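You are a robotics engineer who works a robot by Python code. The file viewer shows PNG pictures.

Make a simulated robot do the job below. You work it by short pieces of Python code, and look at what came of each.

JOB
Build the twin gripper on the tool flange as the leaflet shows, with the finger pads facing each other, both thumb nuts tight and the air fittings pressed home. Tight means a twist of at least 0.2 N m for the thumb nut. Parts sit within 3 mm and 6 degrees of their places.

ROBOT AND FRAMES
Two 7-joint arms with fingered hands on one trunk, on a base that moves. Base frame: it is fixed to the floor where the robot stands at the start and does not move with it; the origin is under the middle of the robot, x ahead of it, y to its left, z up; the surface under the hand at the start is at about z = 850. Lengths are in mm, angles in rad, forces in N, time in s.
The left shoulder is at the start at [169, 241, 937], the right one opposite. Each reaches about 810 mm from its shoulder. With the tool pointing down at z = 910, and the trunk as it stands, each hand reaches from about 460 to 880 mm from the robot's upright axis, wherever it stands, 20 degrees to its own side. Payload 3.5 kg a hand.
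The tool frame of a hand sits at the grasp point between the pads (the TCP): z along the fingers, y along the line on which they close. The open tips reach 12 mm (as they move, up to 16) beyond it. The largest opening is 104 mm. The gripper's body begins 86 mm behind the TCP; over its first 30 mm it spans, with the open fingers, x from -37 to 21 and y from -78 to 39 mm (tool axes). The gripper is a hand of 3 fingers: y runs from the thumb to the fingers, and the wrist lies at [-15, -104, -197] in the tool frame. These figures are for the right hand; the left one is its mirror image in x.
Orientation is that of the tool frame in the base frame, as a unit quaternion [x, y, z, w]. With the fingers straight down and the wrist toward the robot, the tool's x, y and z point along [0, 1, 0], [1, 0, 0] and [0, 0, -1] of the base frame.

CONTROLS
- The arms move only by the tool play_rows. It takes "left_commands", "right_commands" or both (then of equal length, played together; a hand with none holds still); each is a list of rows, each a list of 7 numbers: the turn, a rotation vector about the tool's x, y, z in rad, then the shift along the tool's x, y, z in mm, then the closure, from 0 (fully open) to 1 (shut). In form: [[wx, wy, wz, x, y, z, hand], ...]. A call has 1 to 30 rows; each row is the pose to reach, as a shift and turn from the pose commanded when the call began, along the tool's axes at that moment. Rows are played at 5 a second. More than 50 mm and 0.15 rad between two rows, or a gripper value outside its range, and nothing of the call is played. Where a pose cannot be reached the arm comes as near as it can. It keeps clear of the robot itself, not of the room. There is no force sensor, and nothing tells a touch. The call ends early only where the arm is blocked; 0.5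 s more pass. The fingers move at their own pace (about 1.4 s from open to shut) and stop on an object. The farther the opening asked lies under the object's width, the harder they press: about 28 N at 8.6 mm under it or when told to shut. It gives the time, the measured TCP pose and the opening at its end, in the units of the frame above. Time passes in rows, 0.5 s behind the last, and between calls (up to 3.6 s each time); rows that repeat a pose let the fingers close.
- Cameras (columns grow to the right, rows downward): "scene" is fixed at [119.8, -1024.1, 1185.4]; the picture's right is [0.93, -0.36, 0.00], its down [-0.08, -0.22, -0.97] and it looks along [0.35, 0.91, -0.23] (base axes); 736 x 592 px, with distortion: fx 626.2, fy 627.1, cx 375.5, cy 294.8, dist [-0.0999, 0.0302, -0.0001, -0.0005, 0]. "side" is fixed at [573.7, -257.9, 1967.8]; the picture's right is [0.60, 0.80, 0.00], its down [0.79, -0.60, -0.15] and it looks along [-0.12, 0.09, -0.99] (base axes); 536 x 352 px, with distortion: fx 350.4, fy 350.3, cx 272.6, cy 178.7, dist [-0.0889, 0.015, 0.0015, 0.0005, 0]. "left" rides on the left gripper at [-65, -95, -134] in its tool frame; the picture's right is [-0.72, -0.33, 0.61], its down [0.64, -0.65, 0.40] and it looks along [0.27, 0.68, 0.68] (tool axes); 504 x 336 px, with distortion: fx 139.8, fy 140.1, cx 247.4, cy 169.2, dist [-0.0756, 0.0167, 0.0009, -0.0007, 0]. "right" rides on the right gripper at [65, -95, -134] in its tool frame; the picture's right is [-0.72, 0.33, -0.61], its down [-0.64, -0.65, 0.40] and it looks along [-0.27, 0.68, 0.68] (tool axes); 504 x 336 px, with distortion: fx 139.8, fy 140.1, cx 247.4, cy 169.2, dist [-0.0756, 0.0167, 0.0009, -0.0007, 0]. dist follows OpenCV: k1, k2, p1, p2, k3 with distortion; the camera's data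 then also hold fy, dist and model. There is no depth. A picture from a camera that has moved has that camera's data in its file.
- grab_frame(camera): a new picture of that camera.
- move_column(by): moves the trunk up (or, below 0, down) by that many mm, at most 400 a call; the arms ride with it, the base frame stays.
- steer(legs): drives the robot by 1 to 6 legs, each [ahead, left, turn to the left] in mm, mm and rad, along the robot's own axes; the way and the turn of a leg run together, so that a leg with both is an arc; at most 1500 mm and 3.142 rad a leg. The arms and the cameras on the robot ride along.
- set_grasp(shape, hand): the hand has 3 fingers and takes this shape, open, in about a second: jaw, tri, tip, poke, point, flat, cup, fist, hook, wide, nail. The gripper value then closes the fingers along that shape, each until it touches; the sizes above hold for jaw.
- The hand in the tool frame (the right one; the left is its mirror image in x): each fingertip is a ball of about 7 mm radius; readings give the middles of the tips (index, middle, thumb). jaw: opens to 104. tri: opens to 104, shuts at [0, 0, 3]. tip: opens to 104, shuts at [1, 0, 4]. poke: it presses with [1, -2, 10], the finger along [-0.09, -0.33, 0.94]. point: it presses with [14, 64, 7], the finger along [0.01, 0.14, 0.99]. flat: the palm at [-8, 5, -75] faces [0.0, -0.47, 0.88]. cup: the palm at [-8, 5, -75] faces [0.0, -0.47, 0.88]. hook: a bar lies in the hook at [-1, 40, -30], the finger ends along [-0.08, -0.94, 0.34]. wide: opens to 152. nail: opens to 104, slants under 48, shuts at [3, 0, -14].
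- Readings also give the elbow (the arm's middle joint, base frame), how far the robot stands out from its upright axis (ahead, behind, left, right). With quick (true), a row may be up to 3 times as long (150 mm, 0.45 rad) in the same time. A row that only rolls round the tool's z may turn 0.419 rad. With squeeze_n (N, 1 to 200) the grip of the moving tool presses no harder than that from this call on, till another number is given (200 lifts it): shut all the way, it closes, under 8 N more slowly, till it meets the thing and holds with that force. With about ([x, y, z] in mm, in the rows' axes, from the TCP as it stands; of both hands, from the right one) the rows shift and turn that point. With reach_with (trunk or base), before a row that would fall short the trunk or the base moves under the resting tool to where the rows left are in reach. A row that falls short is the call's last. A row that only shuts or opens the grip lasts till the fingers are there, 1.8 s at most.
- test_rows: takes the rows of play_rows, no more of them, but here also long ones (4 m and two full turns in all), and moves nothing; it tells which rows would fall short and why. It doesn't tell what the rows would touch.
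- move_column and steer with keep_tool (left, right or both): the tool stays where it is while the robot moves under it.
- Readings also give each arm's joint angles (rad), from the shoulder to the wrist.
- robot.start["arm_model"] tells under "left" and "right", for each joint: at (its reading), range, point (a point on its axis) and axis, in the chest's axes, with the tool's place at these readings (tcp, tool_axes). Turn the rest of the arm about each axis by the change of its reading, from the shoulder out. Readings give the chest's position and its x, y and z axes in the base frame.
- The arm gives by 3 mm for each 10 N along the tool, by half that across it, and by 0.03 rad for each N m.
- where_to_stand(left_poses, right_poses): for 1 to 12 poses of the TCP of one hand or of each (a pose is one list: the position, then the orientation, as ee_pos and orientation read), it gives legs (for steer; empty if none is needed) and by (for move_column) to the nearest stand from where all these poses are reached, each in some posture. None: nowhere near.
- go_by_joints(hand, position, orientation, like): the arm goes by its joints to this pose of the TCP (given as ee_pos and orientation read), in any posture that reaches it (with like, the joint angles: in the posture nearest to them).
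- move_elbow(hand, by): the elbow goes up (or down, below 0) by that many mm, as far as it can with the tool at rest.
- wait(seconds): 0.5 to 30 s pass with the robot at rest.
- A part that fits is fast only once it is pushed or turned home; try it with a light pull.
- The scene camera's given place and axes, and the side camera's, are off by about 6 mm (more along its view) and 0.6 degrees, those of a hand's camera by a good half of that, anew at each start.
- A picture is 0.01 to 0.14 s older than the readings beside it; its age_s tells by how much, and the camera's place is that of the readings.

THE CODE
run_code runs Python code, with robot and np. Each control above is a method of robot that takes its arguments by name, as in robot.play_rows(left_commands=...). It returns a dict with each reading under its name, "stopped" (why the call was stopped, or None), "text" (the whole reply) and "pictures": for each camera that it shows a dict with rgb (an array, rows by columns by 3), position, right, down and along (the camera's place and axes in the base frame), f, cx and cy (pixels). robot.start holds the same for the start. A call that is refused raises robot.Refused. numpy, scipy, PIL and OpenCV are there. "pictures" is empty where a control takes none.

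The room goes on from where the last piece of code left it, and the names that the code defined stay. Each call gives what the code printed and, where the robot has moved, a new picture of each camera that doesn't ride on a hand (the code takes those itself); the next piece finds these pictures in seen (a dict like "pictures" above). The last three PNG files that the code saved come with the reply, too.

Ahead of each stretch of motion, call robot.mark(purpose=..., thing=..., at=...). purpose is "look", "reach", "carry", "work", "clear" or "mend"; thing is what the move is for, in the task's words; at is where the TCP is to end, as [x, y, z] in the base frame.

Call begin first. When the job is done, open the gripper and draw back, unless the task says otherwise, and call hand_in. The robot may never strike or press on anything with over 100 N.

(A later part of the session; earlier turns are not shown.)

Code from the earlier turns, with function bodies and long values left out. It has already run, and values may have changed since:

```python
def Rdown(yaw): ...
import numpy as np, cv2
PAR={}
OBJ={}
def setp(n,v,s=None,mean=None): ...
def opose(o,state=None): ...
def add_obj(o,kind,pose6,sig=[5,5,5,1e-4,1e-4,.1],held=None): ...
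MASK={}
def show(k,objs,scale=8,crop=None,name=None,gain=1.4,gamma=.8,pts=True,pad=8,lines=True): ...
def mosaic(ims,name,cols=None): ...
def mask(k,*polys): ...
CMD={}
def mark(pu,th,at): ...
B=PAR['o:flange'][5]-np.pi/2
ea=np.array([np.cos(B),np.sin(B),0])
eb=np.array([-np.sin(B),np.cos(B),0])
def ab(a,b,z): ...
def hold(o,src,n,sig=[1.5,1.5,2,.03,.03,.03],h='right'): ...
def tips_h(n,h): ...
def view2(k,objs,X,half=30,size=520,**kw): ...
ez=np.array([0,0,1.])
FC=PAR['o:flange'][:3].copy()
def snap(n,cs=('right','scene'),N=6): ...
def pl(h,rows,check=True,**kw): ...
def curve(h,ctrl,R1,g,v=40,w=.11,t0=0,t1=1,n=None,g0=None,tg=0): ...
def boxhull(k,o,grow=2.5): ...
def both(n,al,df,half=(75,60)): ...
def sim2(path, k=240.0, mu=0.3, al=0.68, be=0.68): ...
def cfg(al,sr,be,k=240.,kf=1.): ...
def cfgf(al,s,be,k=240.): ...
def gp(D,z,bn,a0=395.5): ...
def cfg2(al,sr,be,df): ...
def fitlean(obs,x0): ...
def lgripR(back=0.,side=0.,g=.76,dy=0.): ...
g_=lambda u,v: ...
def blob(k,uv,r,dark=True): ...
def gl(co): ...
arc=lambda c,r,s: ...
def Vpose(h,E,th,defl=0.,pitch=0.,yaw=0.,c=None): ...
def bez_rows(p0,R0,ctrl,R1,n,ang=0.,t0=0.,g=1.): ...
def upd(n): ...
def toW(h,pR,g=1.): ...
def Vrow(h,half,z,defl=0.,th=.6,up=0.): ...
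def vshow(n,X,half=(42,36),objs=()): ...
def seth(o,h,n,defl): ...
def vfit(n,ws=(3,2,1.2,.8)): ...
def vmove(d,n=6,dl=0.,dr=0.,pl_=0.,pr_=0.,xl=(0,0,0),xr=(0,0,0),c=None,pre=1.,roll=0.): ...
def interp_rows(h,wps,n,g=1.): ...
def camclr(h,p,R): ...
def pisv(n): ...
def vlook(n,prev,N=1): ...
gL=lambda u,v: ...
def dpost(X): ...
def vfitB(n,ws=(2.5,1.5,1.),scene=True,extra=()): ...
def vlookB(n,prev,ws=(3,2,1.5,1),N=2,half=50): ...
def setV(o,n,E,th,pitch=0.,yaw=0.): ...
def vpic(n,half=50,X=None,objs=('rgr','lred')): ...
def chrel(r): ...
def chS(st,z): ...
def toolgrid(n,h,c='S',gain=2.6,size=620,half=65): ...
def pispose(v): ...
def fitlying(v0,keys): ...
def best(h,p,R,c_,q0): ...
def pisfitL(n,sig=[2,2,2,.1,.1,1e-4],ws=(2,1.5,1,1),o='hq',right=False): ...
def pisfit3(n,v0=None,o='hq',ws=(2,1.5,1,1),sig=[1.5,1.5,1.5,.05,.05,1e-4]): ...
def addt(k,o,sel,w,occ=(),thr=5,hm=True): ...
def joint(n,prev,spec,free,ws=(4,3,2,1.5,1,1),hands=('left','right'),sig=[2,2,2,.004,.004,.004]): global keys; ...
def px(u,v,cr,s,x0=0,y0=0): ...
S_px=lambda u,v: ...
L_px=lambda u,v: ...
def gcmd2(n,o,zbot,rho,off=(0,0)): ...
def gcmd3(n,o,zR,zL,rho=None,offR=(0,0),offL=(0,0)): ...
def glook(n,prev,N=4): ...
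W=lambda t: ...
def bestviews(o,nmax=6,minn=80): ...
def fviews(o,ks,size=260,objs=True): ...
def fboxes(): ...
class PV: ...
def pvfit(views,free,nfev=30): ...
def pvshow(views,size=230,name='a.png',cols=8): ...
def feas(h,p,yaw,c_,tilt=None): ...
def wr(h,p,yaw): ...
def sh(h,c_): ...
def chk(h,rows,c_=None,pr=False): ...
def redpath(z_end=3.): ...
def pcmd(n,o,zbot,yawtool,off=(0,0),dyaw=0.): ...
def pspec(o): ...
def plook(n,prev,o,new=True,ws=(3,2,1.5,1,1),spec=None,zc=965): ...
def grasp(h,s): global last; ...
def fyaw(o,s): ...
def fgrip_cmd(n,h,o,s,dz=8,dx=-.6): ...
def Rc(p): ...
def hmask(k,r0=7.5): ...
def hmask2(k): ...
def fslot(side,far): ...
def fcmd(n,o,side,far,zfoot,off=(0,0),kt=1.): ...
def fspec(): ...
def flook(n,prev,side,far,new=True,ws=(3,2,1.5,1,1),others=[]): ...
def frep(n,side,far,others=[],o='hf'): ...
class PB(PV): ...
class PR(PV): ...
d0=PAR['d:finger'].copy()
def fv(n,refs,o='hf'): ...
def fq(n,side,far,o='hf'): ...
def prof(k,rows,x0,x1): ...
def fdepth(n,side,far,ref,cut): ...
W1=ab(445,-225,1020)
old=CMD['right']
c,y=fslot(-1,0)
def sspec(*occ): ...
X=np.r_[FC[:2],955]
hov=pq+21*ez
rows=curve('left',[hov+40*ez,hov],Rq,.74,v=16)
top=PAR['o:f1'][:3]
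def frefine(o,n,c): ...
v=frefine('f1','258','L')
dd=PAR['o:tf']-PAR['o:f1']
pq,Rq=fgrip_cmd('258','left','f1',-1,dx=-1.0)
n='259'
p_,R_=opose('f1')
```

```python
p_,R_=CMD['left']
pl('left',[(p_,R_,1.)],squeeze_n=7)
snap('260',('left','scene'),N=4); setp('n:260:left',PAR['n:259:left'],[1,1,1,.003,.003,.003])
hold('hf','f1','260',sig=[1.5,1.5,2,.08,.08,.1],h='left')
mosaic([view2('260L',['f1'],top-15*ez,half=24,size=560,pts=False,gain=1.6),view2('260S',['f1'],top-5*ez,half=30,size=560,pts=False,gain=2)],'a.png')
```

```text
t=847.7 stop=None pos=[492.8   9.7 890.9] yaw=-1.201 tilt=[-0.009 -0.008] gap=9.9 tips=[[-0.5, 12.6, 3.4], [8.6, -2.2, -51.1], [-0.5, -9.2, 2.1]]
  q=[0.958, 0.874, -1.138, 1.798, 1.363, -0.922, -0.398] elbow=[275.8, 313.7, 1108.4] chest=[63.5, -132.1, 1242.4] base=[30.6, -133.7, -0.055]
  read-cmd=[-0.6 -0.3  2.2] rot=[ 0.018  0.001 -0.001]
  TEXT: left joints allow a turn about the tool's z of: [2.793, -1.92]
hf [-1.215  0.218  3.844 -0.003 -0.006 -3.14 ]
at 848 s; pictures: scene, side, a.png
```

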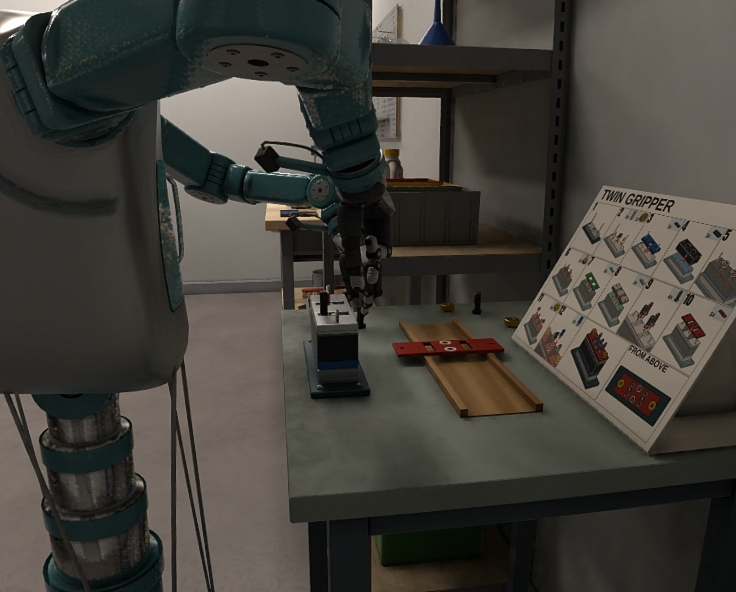

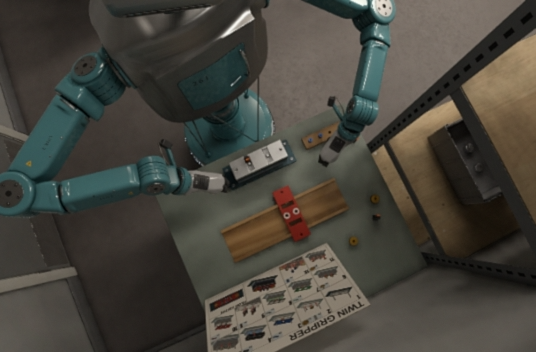

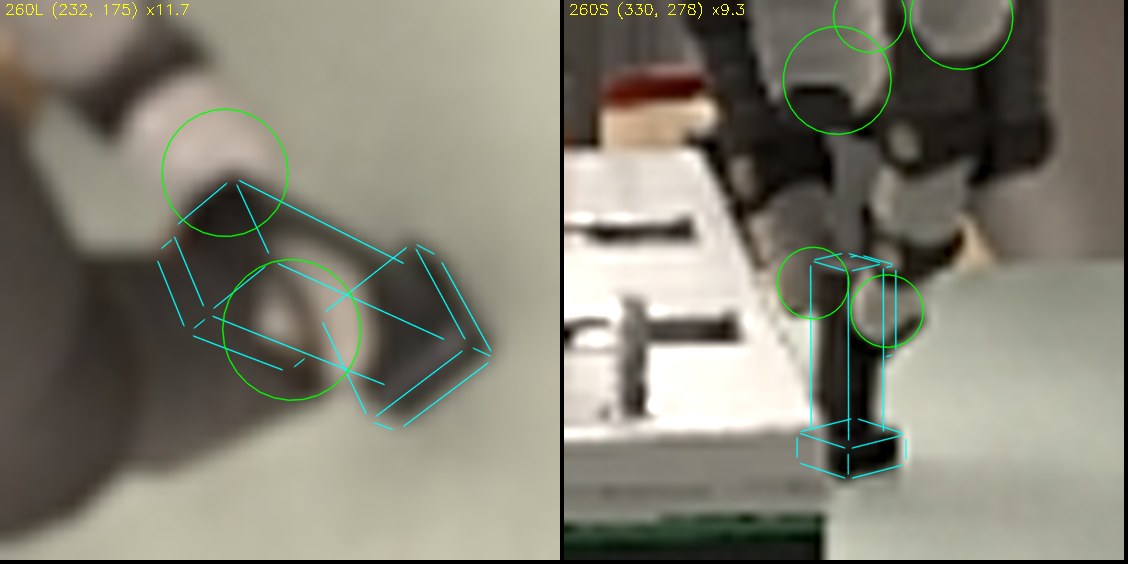

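```python
PAR['o:hf'][1]=1.4
hf0=PAR['o:hf'].copy(); v=PR('260L','hf',mk=hmask2('260L'),pad=3); pvfit([v],{'o:hf':[3,4,5]}); print('260L fit',PAR['o:hf'].round(3)); 
PAR['o:hf'][4]=hf0[4]; PAR['o:hf'][5]=hf0[5]
pq,Rq=fcmd('260','hf',1,0,968); p_=CMD['left'][0]
rows=[(p_+4*ez,CMD['left'][1],1.)]; old=CMD['left']; CMD['left']=rows[0][:2]
rows+=curve('left',[np.r_[p_[:2],1010],np.r_[p_[:2],1045]-30*eb-20*ea,pq+35*ez,pq],Rq,1.,v=26,w=.08,t0=.15); CMD['left']=old
chk('left',rows,pr=True)
mark('carry','finger',pq-28*ez)
pl('left',rows)
def fspec(): 
    occ=['hf']+PLACED
    return [('R','red','t|h|po'),('R','flange','Bt|Bb','grey','black',*occ),('R','grey','t|h|sA|sB',*occ),('R','holder','t'),('L','red','t|h|po'),('L','flange','Bt|Bb','grey','black',*occ),('L','holder','t'),('L','grey','t|h|sA|sB',*occ)]
PLACED=['p1']
setp('n:260:right',PAR['n:257:right'],[1,1,1,.003,.003,.003])
flook('261','260',1,0,ws=(4,3,2,1.5,1,1),others=PLACED)
```

```text
260L fit [-1.215  1.4    3.844 -0.028 -0.024 -3.048]
   [480. 115. 893.] [ 0.94  0.88 -1.11  1.8   1.38 -0.92 -0.41] 0.0 0.71 [ 200.  365. 1109.] 45
   [480. 115. 905.] [ 0.95  0.89 -1.09  1.82  1.38 -0.95 -0.4 ] 0.0 0.69 [ 200.  367. 1112.] 45
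   [479. 113. 929.] [ 0.98  0.9  -1.07  1.87  1.4  -1.   -0.36] 0.0 0.65 [ 202.  370. 1120.] 47
   [477. 110. 952.] [ 1.02  0.9  -1.05  1.89  1.45 -1.05 -0.37] 0.0 0.63 [ 207.  371. 1128.] 47
   [473. 103. 975.] [ 1.07  0.9  -1.04  1.91  1.5  -1.1  -0.4 ] 0.0 0.61 [ 213.  371. 1136.] 49
   [467.  92. 995.] [ 1.12  0.88 -1.04  1.93  1.55 -1.15 -0.4 ] 0.0 0.58 [ 221.  369. 1143.] 57
   [ 459.   75. 1010.] [ 1.16  0.86 -1.05  1.96  1.58 -1.18 -0.39] 0.0 0.56 [ 230.  366. 1148.] 70
   [ 449.   56. 1021.] [ 1.2   0.83 -1.07  1.99  1.6  -1.19 -0.38] 0.0 0.53 [ 240.  360. 1152.] 82
   [ 439.   35. 1026.] [ 1.23  0.79 -1.1   2.01  1.6  -1.19 -0.36] 0.0 0.5 [ 250.  353. 1154.] 92
   [ 429.   14. 1029.] [ 1.26  0.75 -1.13  2.03  1.6  -1.19 -0.35] 0.0 0.48 [ 262.  344. 1155.] 101
   [ 419.   -8. 1028.] [ 1.27  0.7  -1.16  2.05  1.6  -1.19 -0.34] 0.0 0.47 [ 273.  334. 1155.] 106
   [ 409.  -29. 1024.] [ 1.28  0.65 -1.2   2.05  1.59 -1.18 -0.34] 0.0 0.46 [ 284.  322. 1152.] 102
   [ 400.  -49. 1013.] [ 1.27  0.59 -1.23  2.05  1.57 -1.16 -0.35] 0.0 0.46 [ 292.  309. 1147.] 102
   [ 398.  -54. 1003.] [ 1.26  0.58 -1.25  2.04  1.56 -1.15 -0.39] 0.0 0.48 [ 293.  305. 1142.] 102
left 14 steps [23.95  0.06] err 0.0 marg 0.46 shelf 45 q [ 1.26  0.58 -1.25  2.04  1.56 -1.15 -0.39] elbow [ 293.  305. 1142.]
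t=850.9 stop=None pos=[ 377.6 -139.5 1000.8] yaw=-1.783 tilt=[-0.028 -0.021] gap=7.2 tips=[[0.4, 11.8, 4.1], [7.7, -2.2, -59.4], [0.6, -10.3, 3.2]]
  q=[1.197, 0.536, -1.182, 2.019, 1.515, -1.234, -0.37] elbow=[346.8, 222.9, 1128.8] chest=[63.8, -132.1, 1242.1] base=[30.6, -133.7, -0.055]
  read-cmd=[ 0.7 -2.3 -2.4] rot=[0.02  0.002 0.003]
  TEXT: left joints allow a turn about the tool's z of: [2.967, -2.793]
left n [ 0.029 -1.331  2.16   0.013 -0.002  0.004] true-cmd [ 0.7 -4.  -0.5]
right n [ 0.255 -1.431  1.263  0.004 -0.001  0.003] true-cmd [-2.2 -1.4 -1.2]
foot-slot a,b: 0.39 -3.06 z 965.53  tilt a,b 0.032 -0.013 yaw err 0.006
at 851 s; pictures: scene, side, a.png
```

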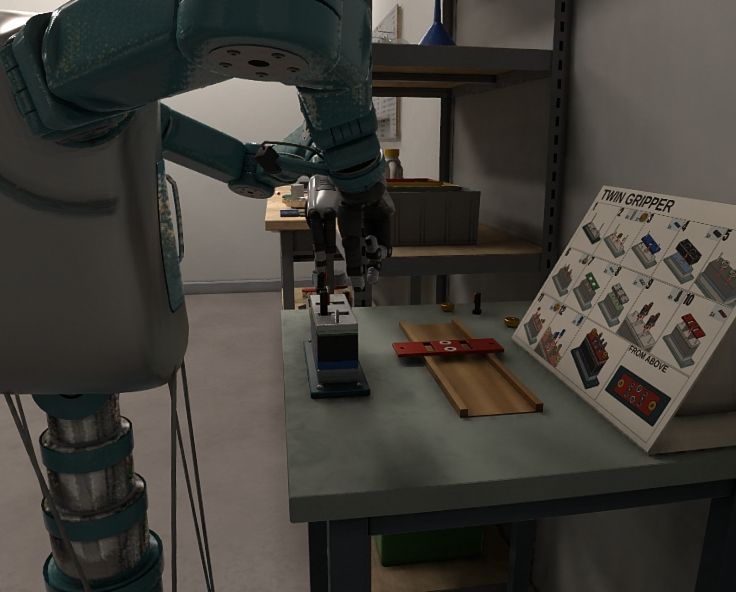

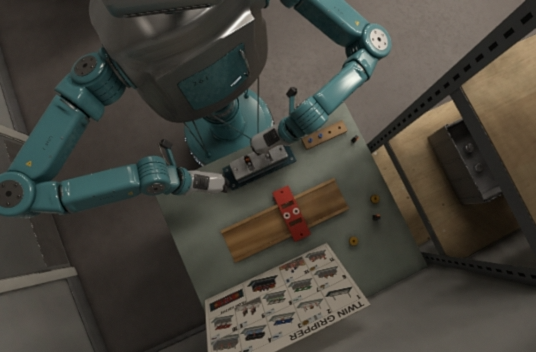

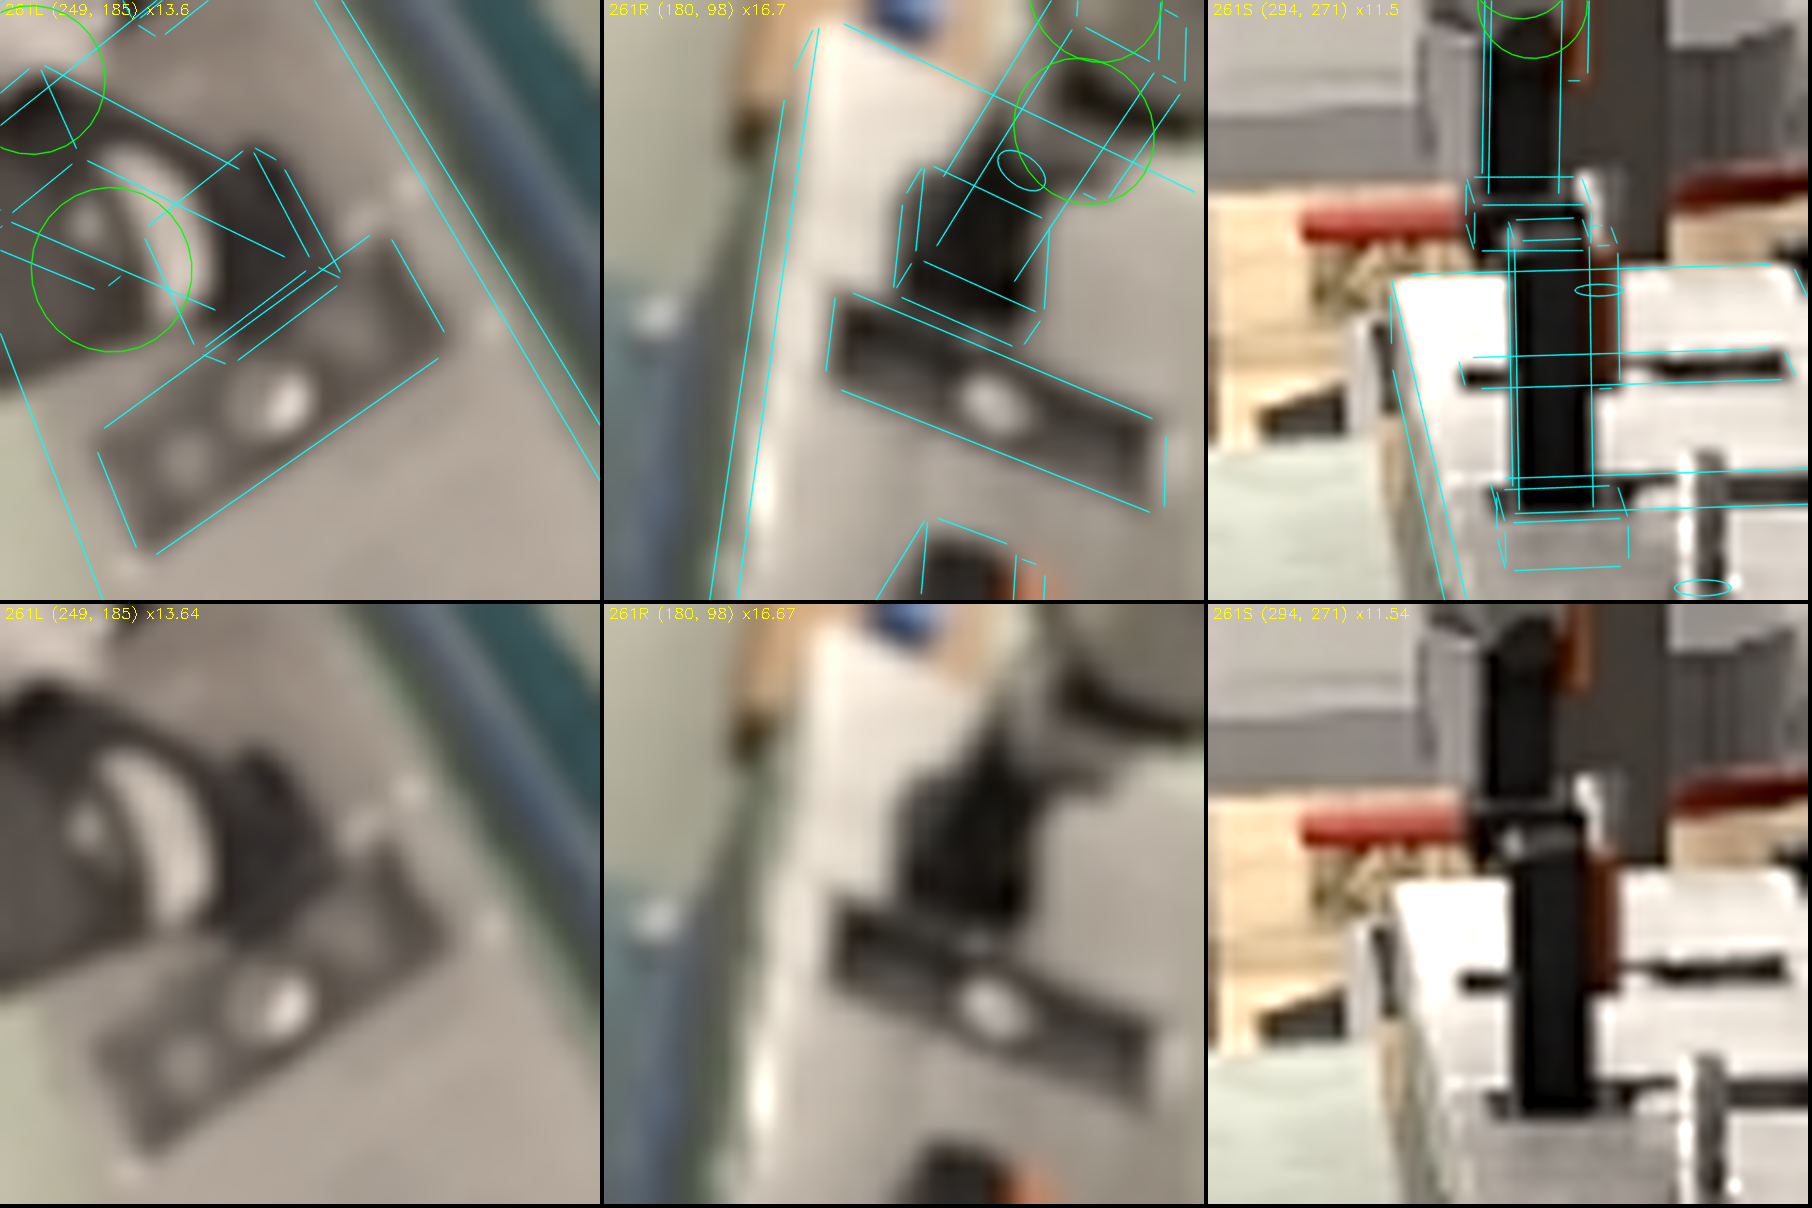

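```python
n='261'; PAR['d:finger'][[0,1,2,3,4]]=[15.3,15.3,6.2,9.4,11.2]
def fv(n,refs,o='hf'):
    vs=[]
    for c,ref in refs.items():
        k=n+c; mk=hmask2(k)
        if c=='S':
            MASK.pop(k,None); mask(k,*[boxhull(k,oo) for oo in PLACED]); mk=mk|MASK[k]
        v=PR(k,o,ref,mk=mk,pad=3); vs.append(v)
    return vs
REF={'S':'257S','L':'257L','R':'257R'}
h1=PAR['o:hf'].copy(); h1[1]=.7
for cs,fr in (('S',[0,2,4]),('L',[3,4,5]),('R',[2,4,5]),('SR',[0,2,4,5]),('SLR',[0,2,3,4,5])):
    PAR['o:hf'][:]=h1
    vs=fv(n,{c:REF[c] for c in cs})
    print(cs,round(pvfit(vs,{'o:hf':fr})),PAR['o:hf'].round(3),fq(n,1,0))
pvshow(vs,300,cols=6,name='b.png'); frep(n,1,0,PLACED)
```

```text
S 313 [-1.039  0.7    2.276 -0.028 -0.009 -3.14 ] foot a,b: 0.05 -2.39 z 963.96  tilt a,b 0.034 -0.013 yaw 0.006
L 959 [-1.215  0.7    3.844 -0.004 -0.038 -3.076] foot a,b: -0.90 -3.33 z 965.58  tilt a,b 0.063 0.010 yaw 0.070
R 1652 [-1.215  0.7    2.203 -0.028 -0.01  -3.127] foot a,b: 0.19 -2.39 z 963.88  tilt a,b 0.035 -0.013 yaw 0.019
SR 1954 [-1.43   0.7    2.072 -0.028 -0.018 -3.119] foot a,b: 0.09 -2.39 z 963.76  tilt a,b 0.043 -0.013 yaw 0.027
SLR 2953 [-1.067  0.7    2.996  0.011 -0.018 -3.126] foot a,b: -0.25 -3.97 z 964.70  tilt a,b 0.043 0.026 yaw 0.020
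foot-slot a,b: -0.25 -3.97 z 964.70  tilt a,b 0.043 0.026 yaw err 0.020
at 851 s; pictures: b.png, a.png
```

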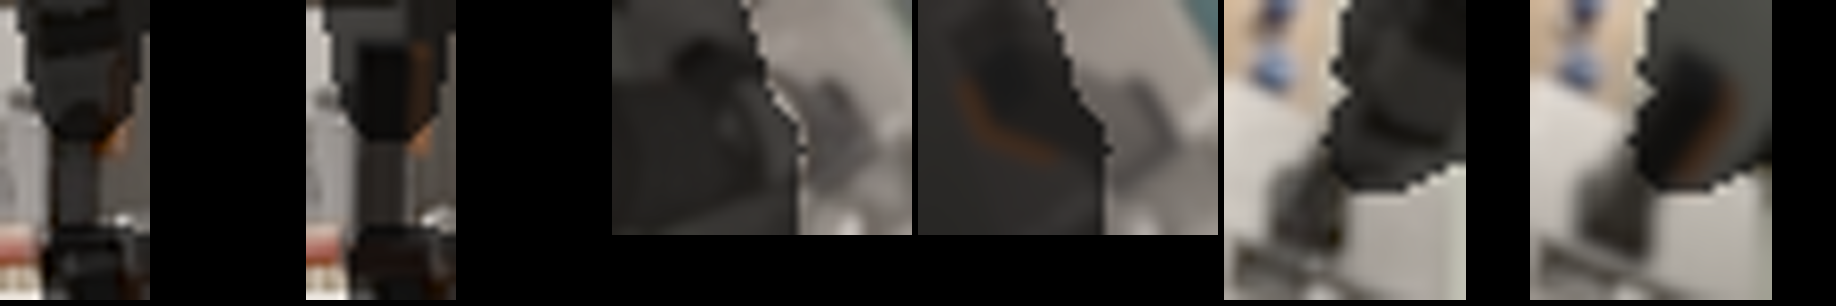

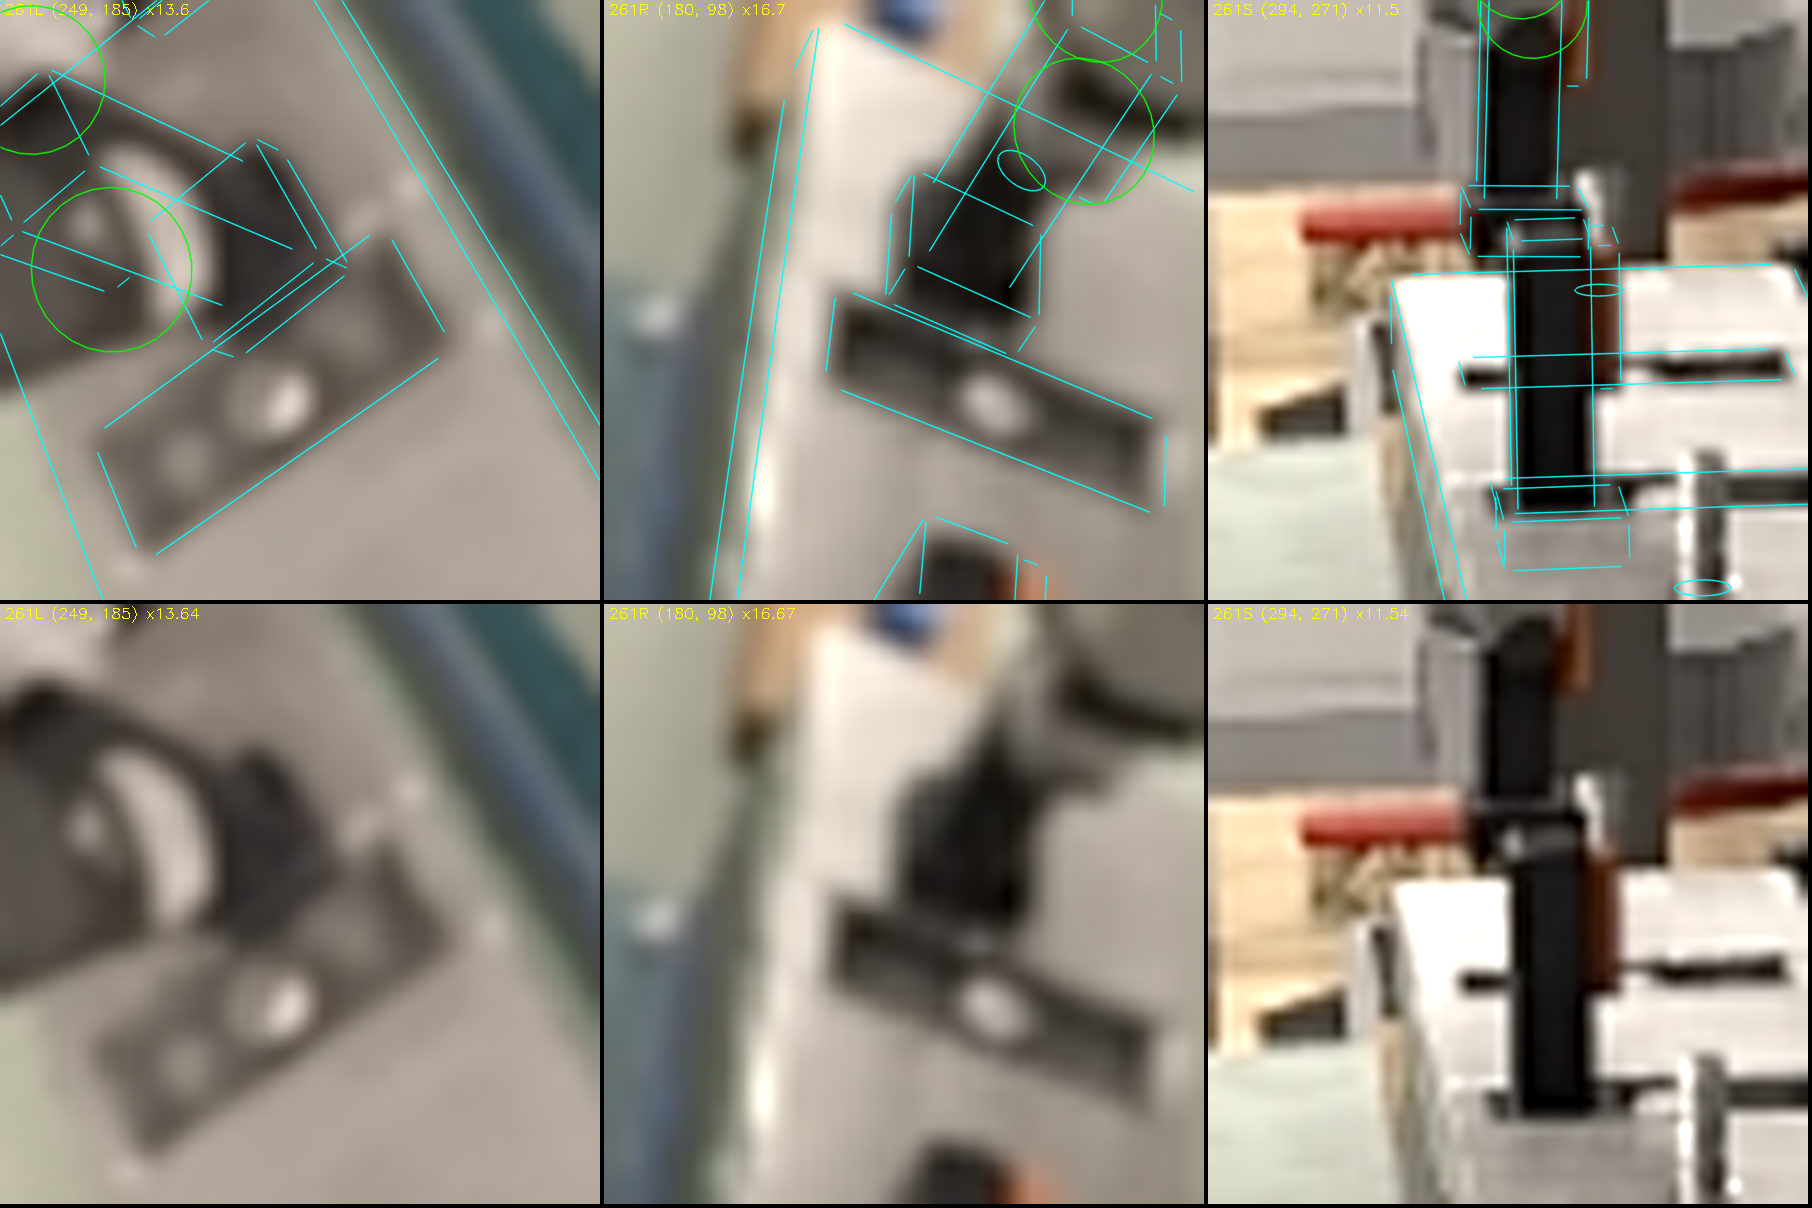

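```python
PAR['o:hf'][5]=-3.115
pq,Rq=fcmd('261','hf',1,0,949.3,kt=.8,off=(-.2,0))
pl('left',interp_rows('left',[(pq+4*ez,Rq),(pq,Rq)],4,g=1.))
flook('262','261',1,0,others=PLACED)
n='262'; h1=PAR['o:hf'].copy()
for cs,fr in (('S',[0,2,4]),('SR',[0,2,3,4]),('SLR',[0,2,3,4,5])):
    PAR['o:hf'][:]=h1
    vs=fv(n,{c:REF[c] for c in cs})
    print(cs,round(pvfit(vs,{'o:hf':fr})),PAR['o:hf'].round(3),fq(n,1,0))
PAR['o:hf'][:]=h1
```

```text
t=852.1 stop=None pos=[ 378.1 -136.   985.6] yaw=-1.822 tilt=[ 0.009 -0.011] gap=7.2 tips=[[0.4, 11.8, 4.1], [7.7, -2.2, -59.4], [0.6, -10.3, 3.2]]
  q=[1.189, 0.548, -1.222, 2.026, 1.482, -1.21, -0.422] elbow=[346.3, 228.7, 1123.8] chest=[64.2, -132.6, 1243.8] base=[30.6, -133.7, -0.055]
  read-cmd=[ 1.7 -2.2 -2.2] rot=[ 0.018  0.002 -0.003]
  TEXT: left joints allow a turn about the tool's z of: [2.967, -2.793]
left n [-0.29  -1.37   1.944  0.012 -0.004  0.005] true-cmd [ 1.  -4.  -0.4]
right n [ 0.575 -1.189  1.153  0.004  0.     0.003] true-cmd [-2.  -1.2 -1.2]
foot-slot a,b: 0.32 -0.04 z 949.44  tilt a,b 0.004 0.007 yaw err -0.007
S 303 [-1.026  0.7    3.714  0.011 -0.02  -3.115] foot a,b: 0.16 -0.04 z 950.15  tilt a,b 0.007 0.007 yaw -0.007
SR 1345 [-1.181  0.7    3.429  0.019 -0.023 -3.115] foot a,b: 0.21 -0.34 z 949.88  tilt a,b 0.010 0.014 yaw -0.007
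SLR 2664 [-0.91   0.7    1.875 -0.012 -0.025 -3.163] foot a,b: -0.11 0.92 z 948.32  tilt a,b 0.012 -0.016 yaw -0.055
at 852 s; pictures: scene, side, a.png
```

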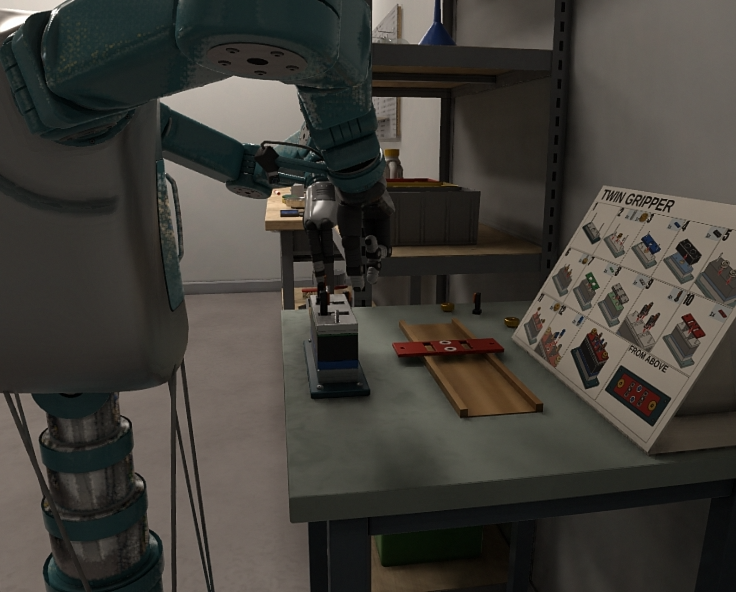

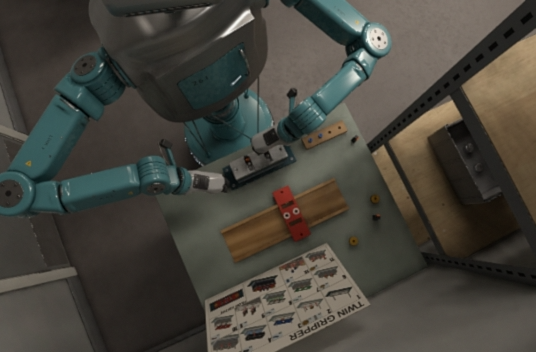

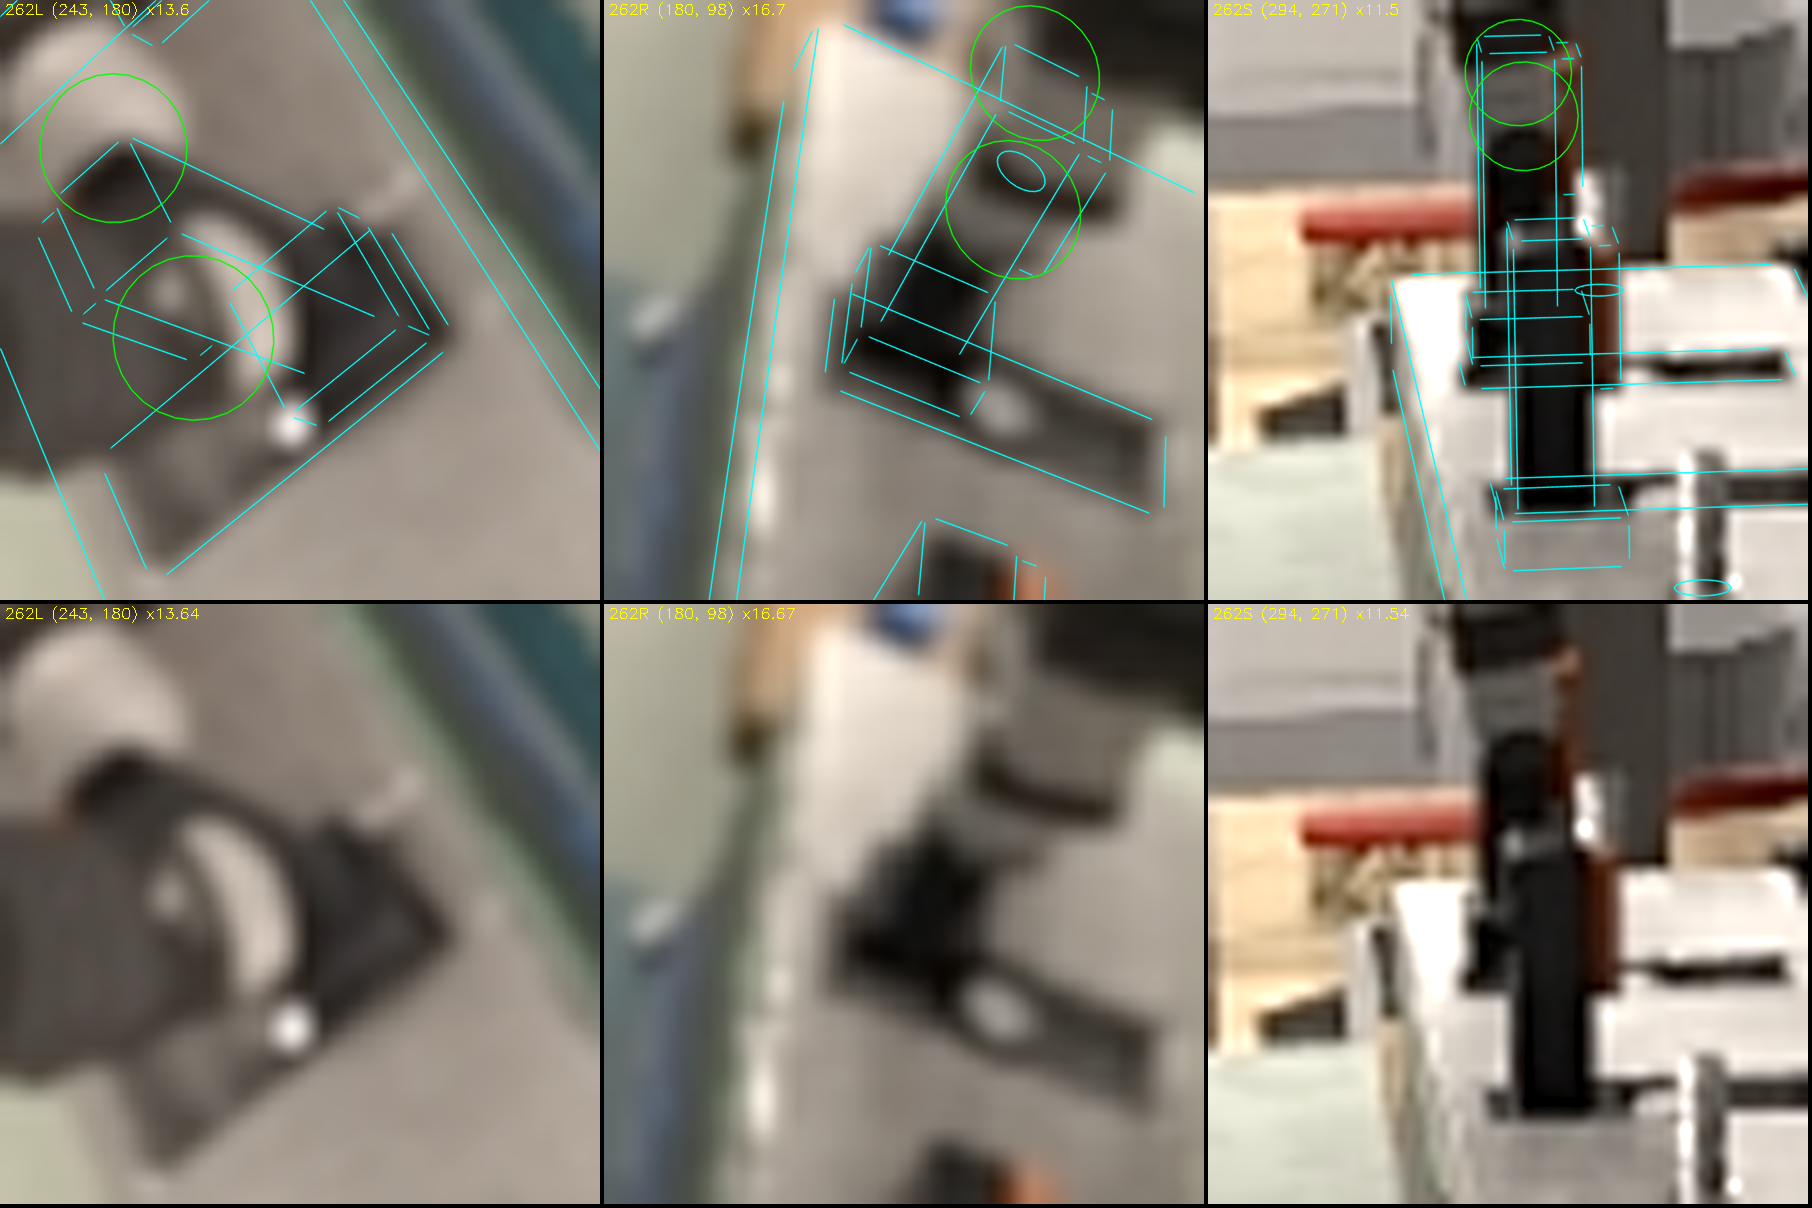

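```python
p_,R_=CMD['left']; pq=p_-.45*ea
mark('work','finger into its pocket',pq-10*ez)
pl('left',[(pq-z*ez,R_,1.) for z in (.5,2,3.5,5,6.5,8)])
flook('263','262',1,0,others=PLACED)
```

```text
t=853.7 stop=None pos=[ 376.5 -136.8  977.4] yaw=-1.822 tilt=[ 0.009 -0.011] gap=7.2 tips=[[0.4, 11.8, 4.1], [7.7, -2.2, -59.4], [0.6, -10.3, 3.2]]
  q=[1.173, 0.548, -1.23, 2.023, 1.466, -1.199, -0.431] elbow=[346.2, 227.1, 1120.2] chest=[64.4, -132.7, 1243.7] base=[30.6, -133.7, -0.055]
  read-cmd=[ 0.5 -3.1 -2.4] rot=[ 0.018  0.002 -0.003]
  TEXT: left joints allow a turn about the tool's z of: [2.967, -2.793]
left n [-0.029 -1.441  1.448  0.014 -0.006  0.004] true-cmd [ 0.9 -4.4 -0.9]
right n [ 0.571 -1.538  1.091  0.005  0.001  0.003] true-cmd [-1.9 -1.6 -1.3]
foot-slot a,b: -0.14 -0.38 z 940.92  tilt a,b 0.004 0.005 yaw err -0.008
at 854 s; pictures: scene, side, a.png
```

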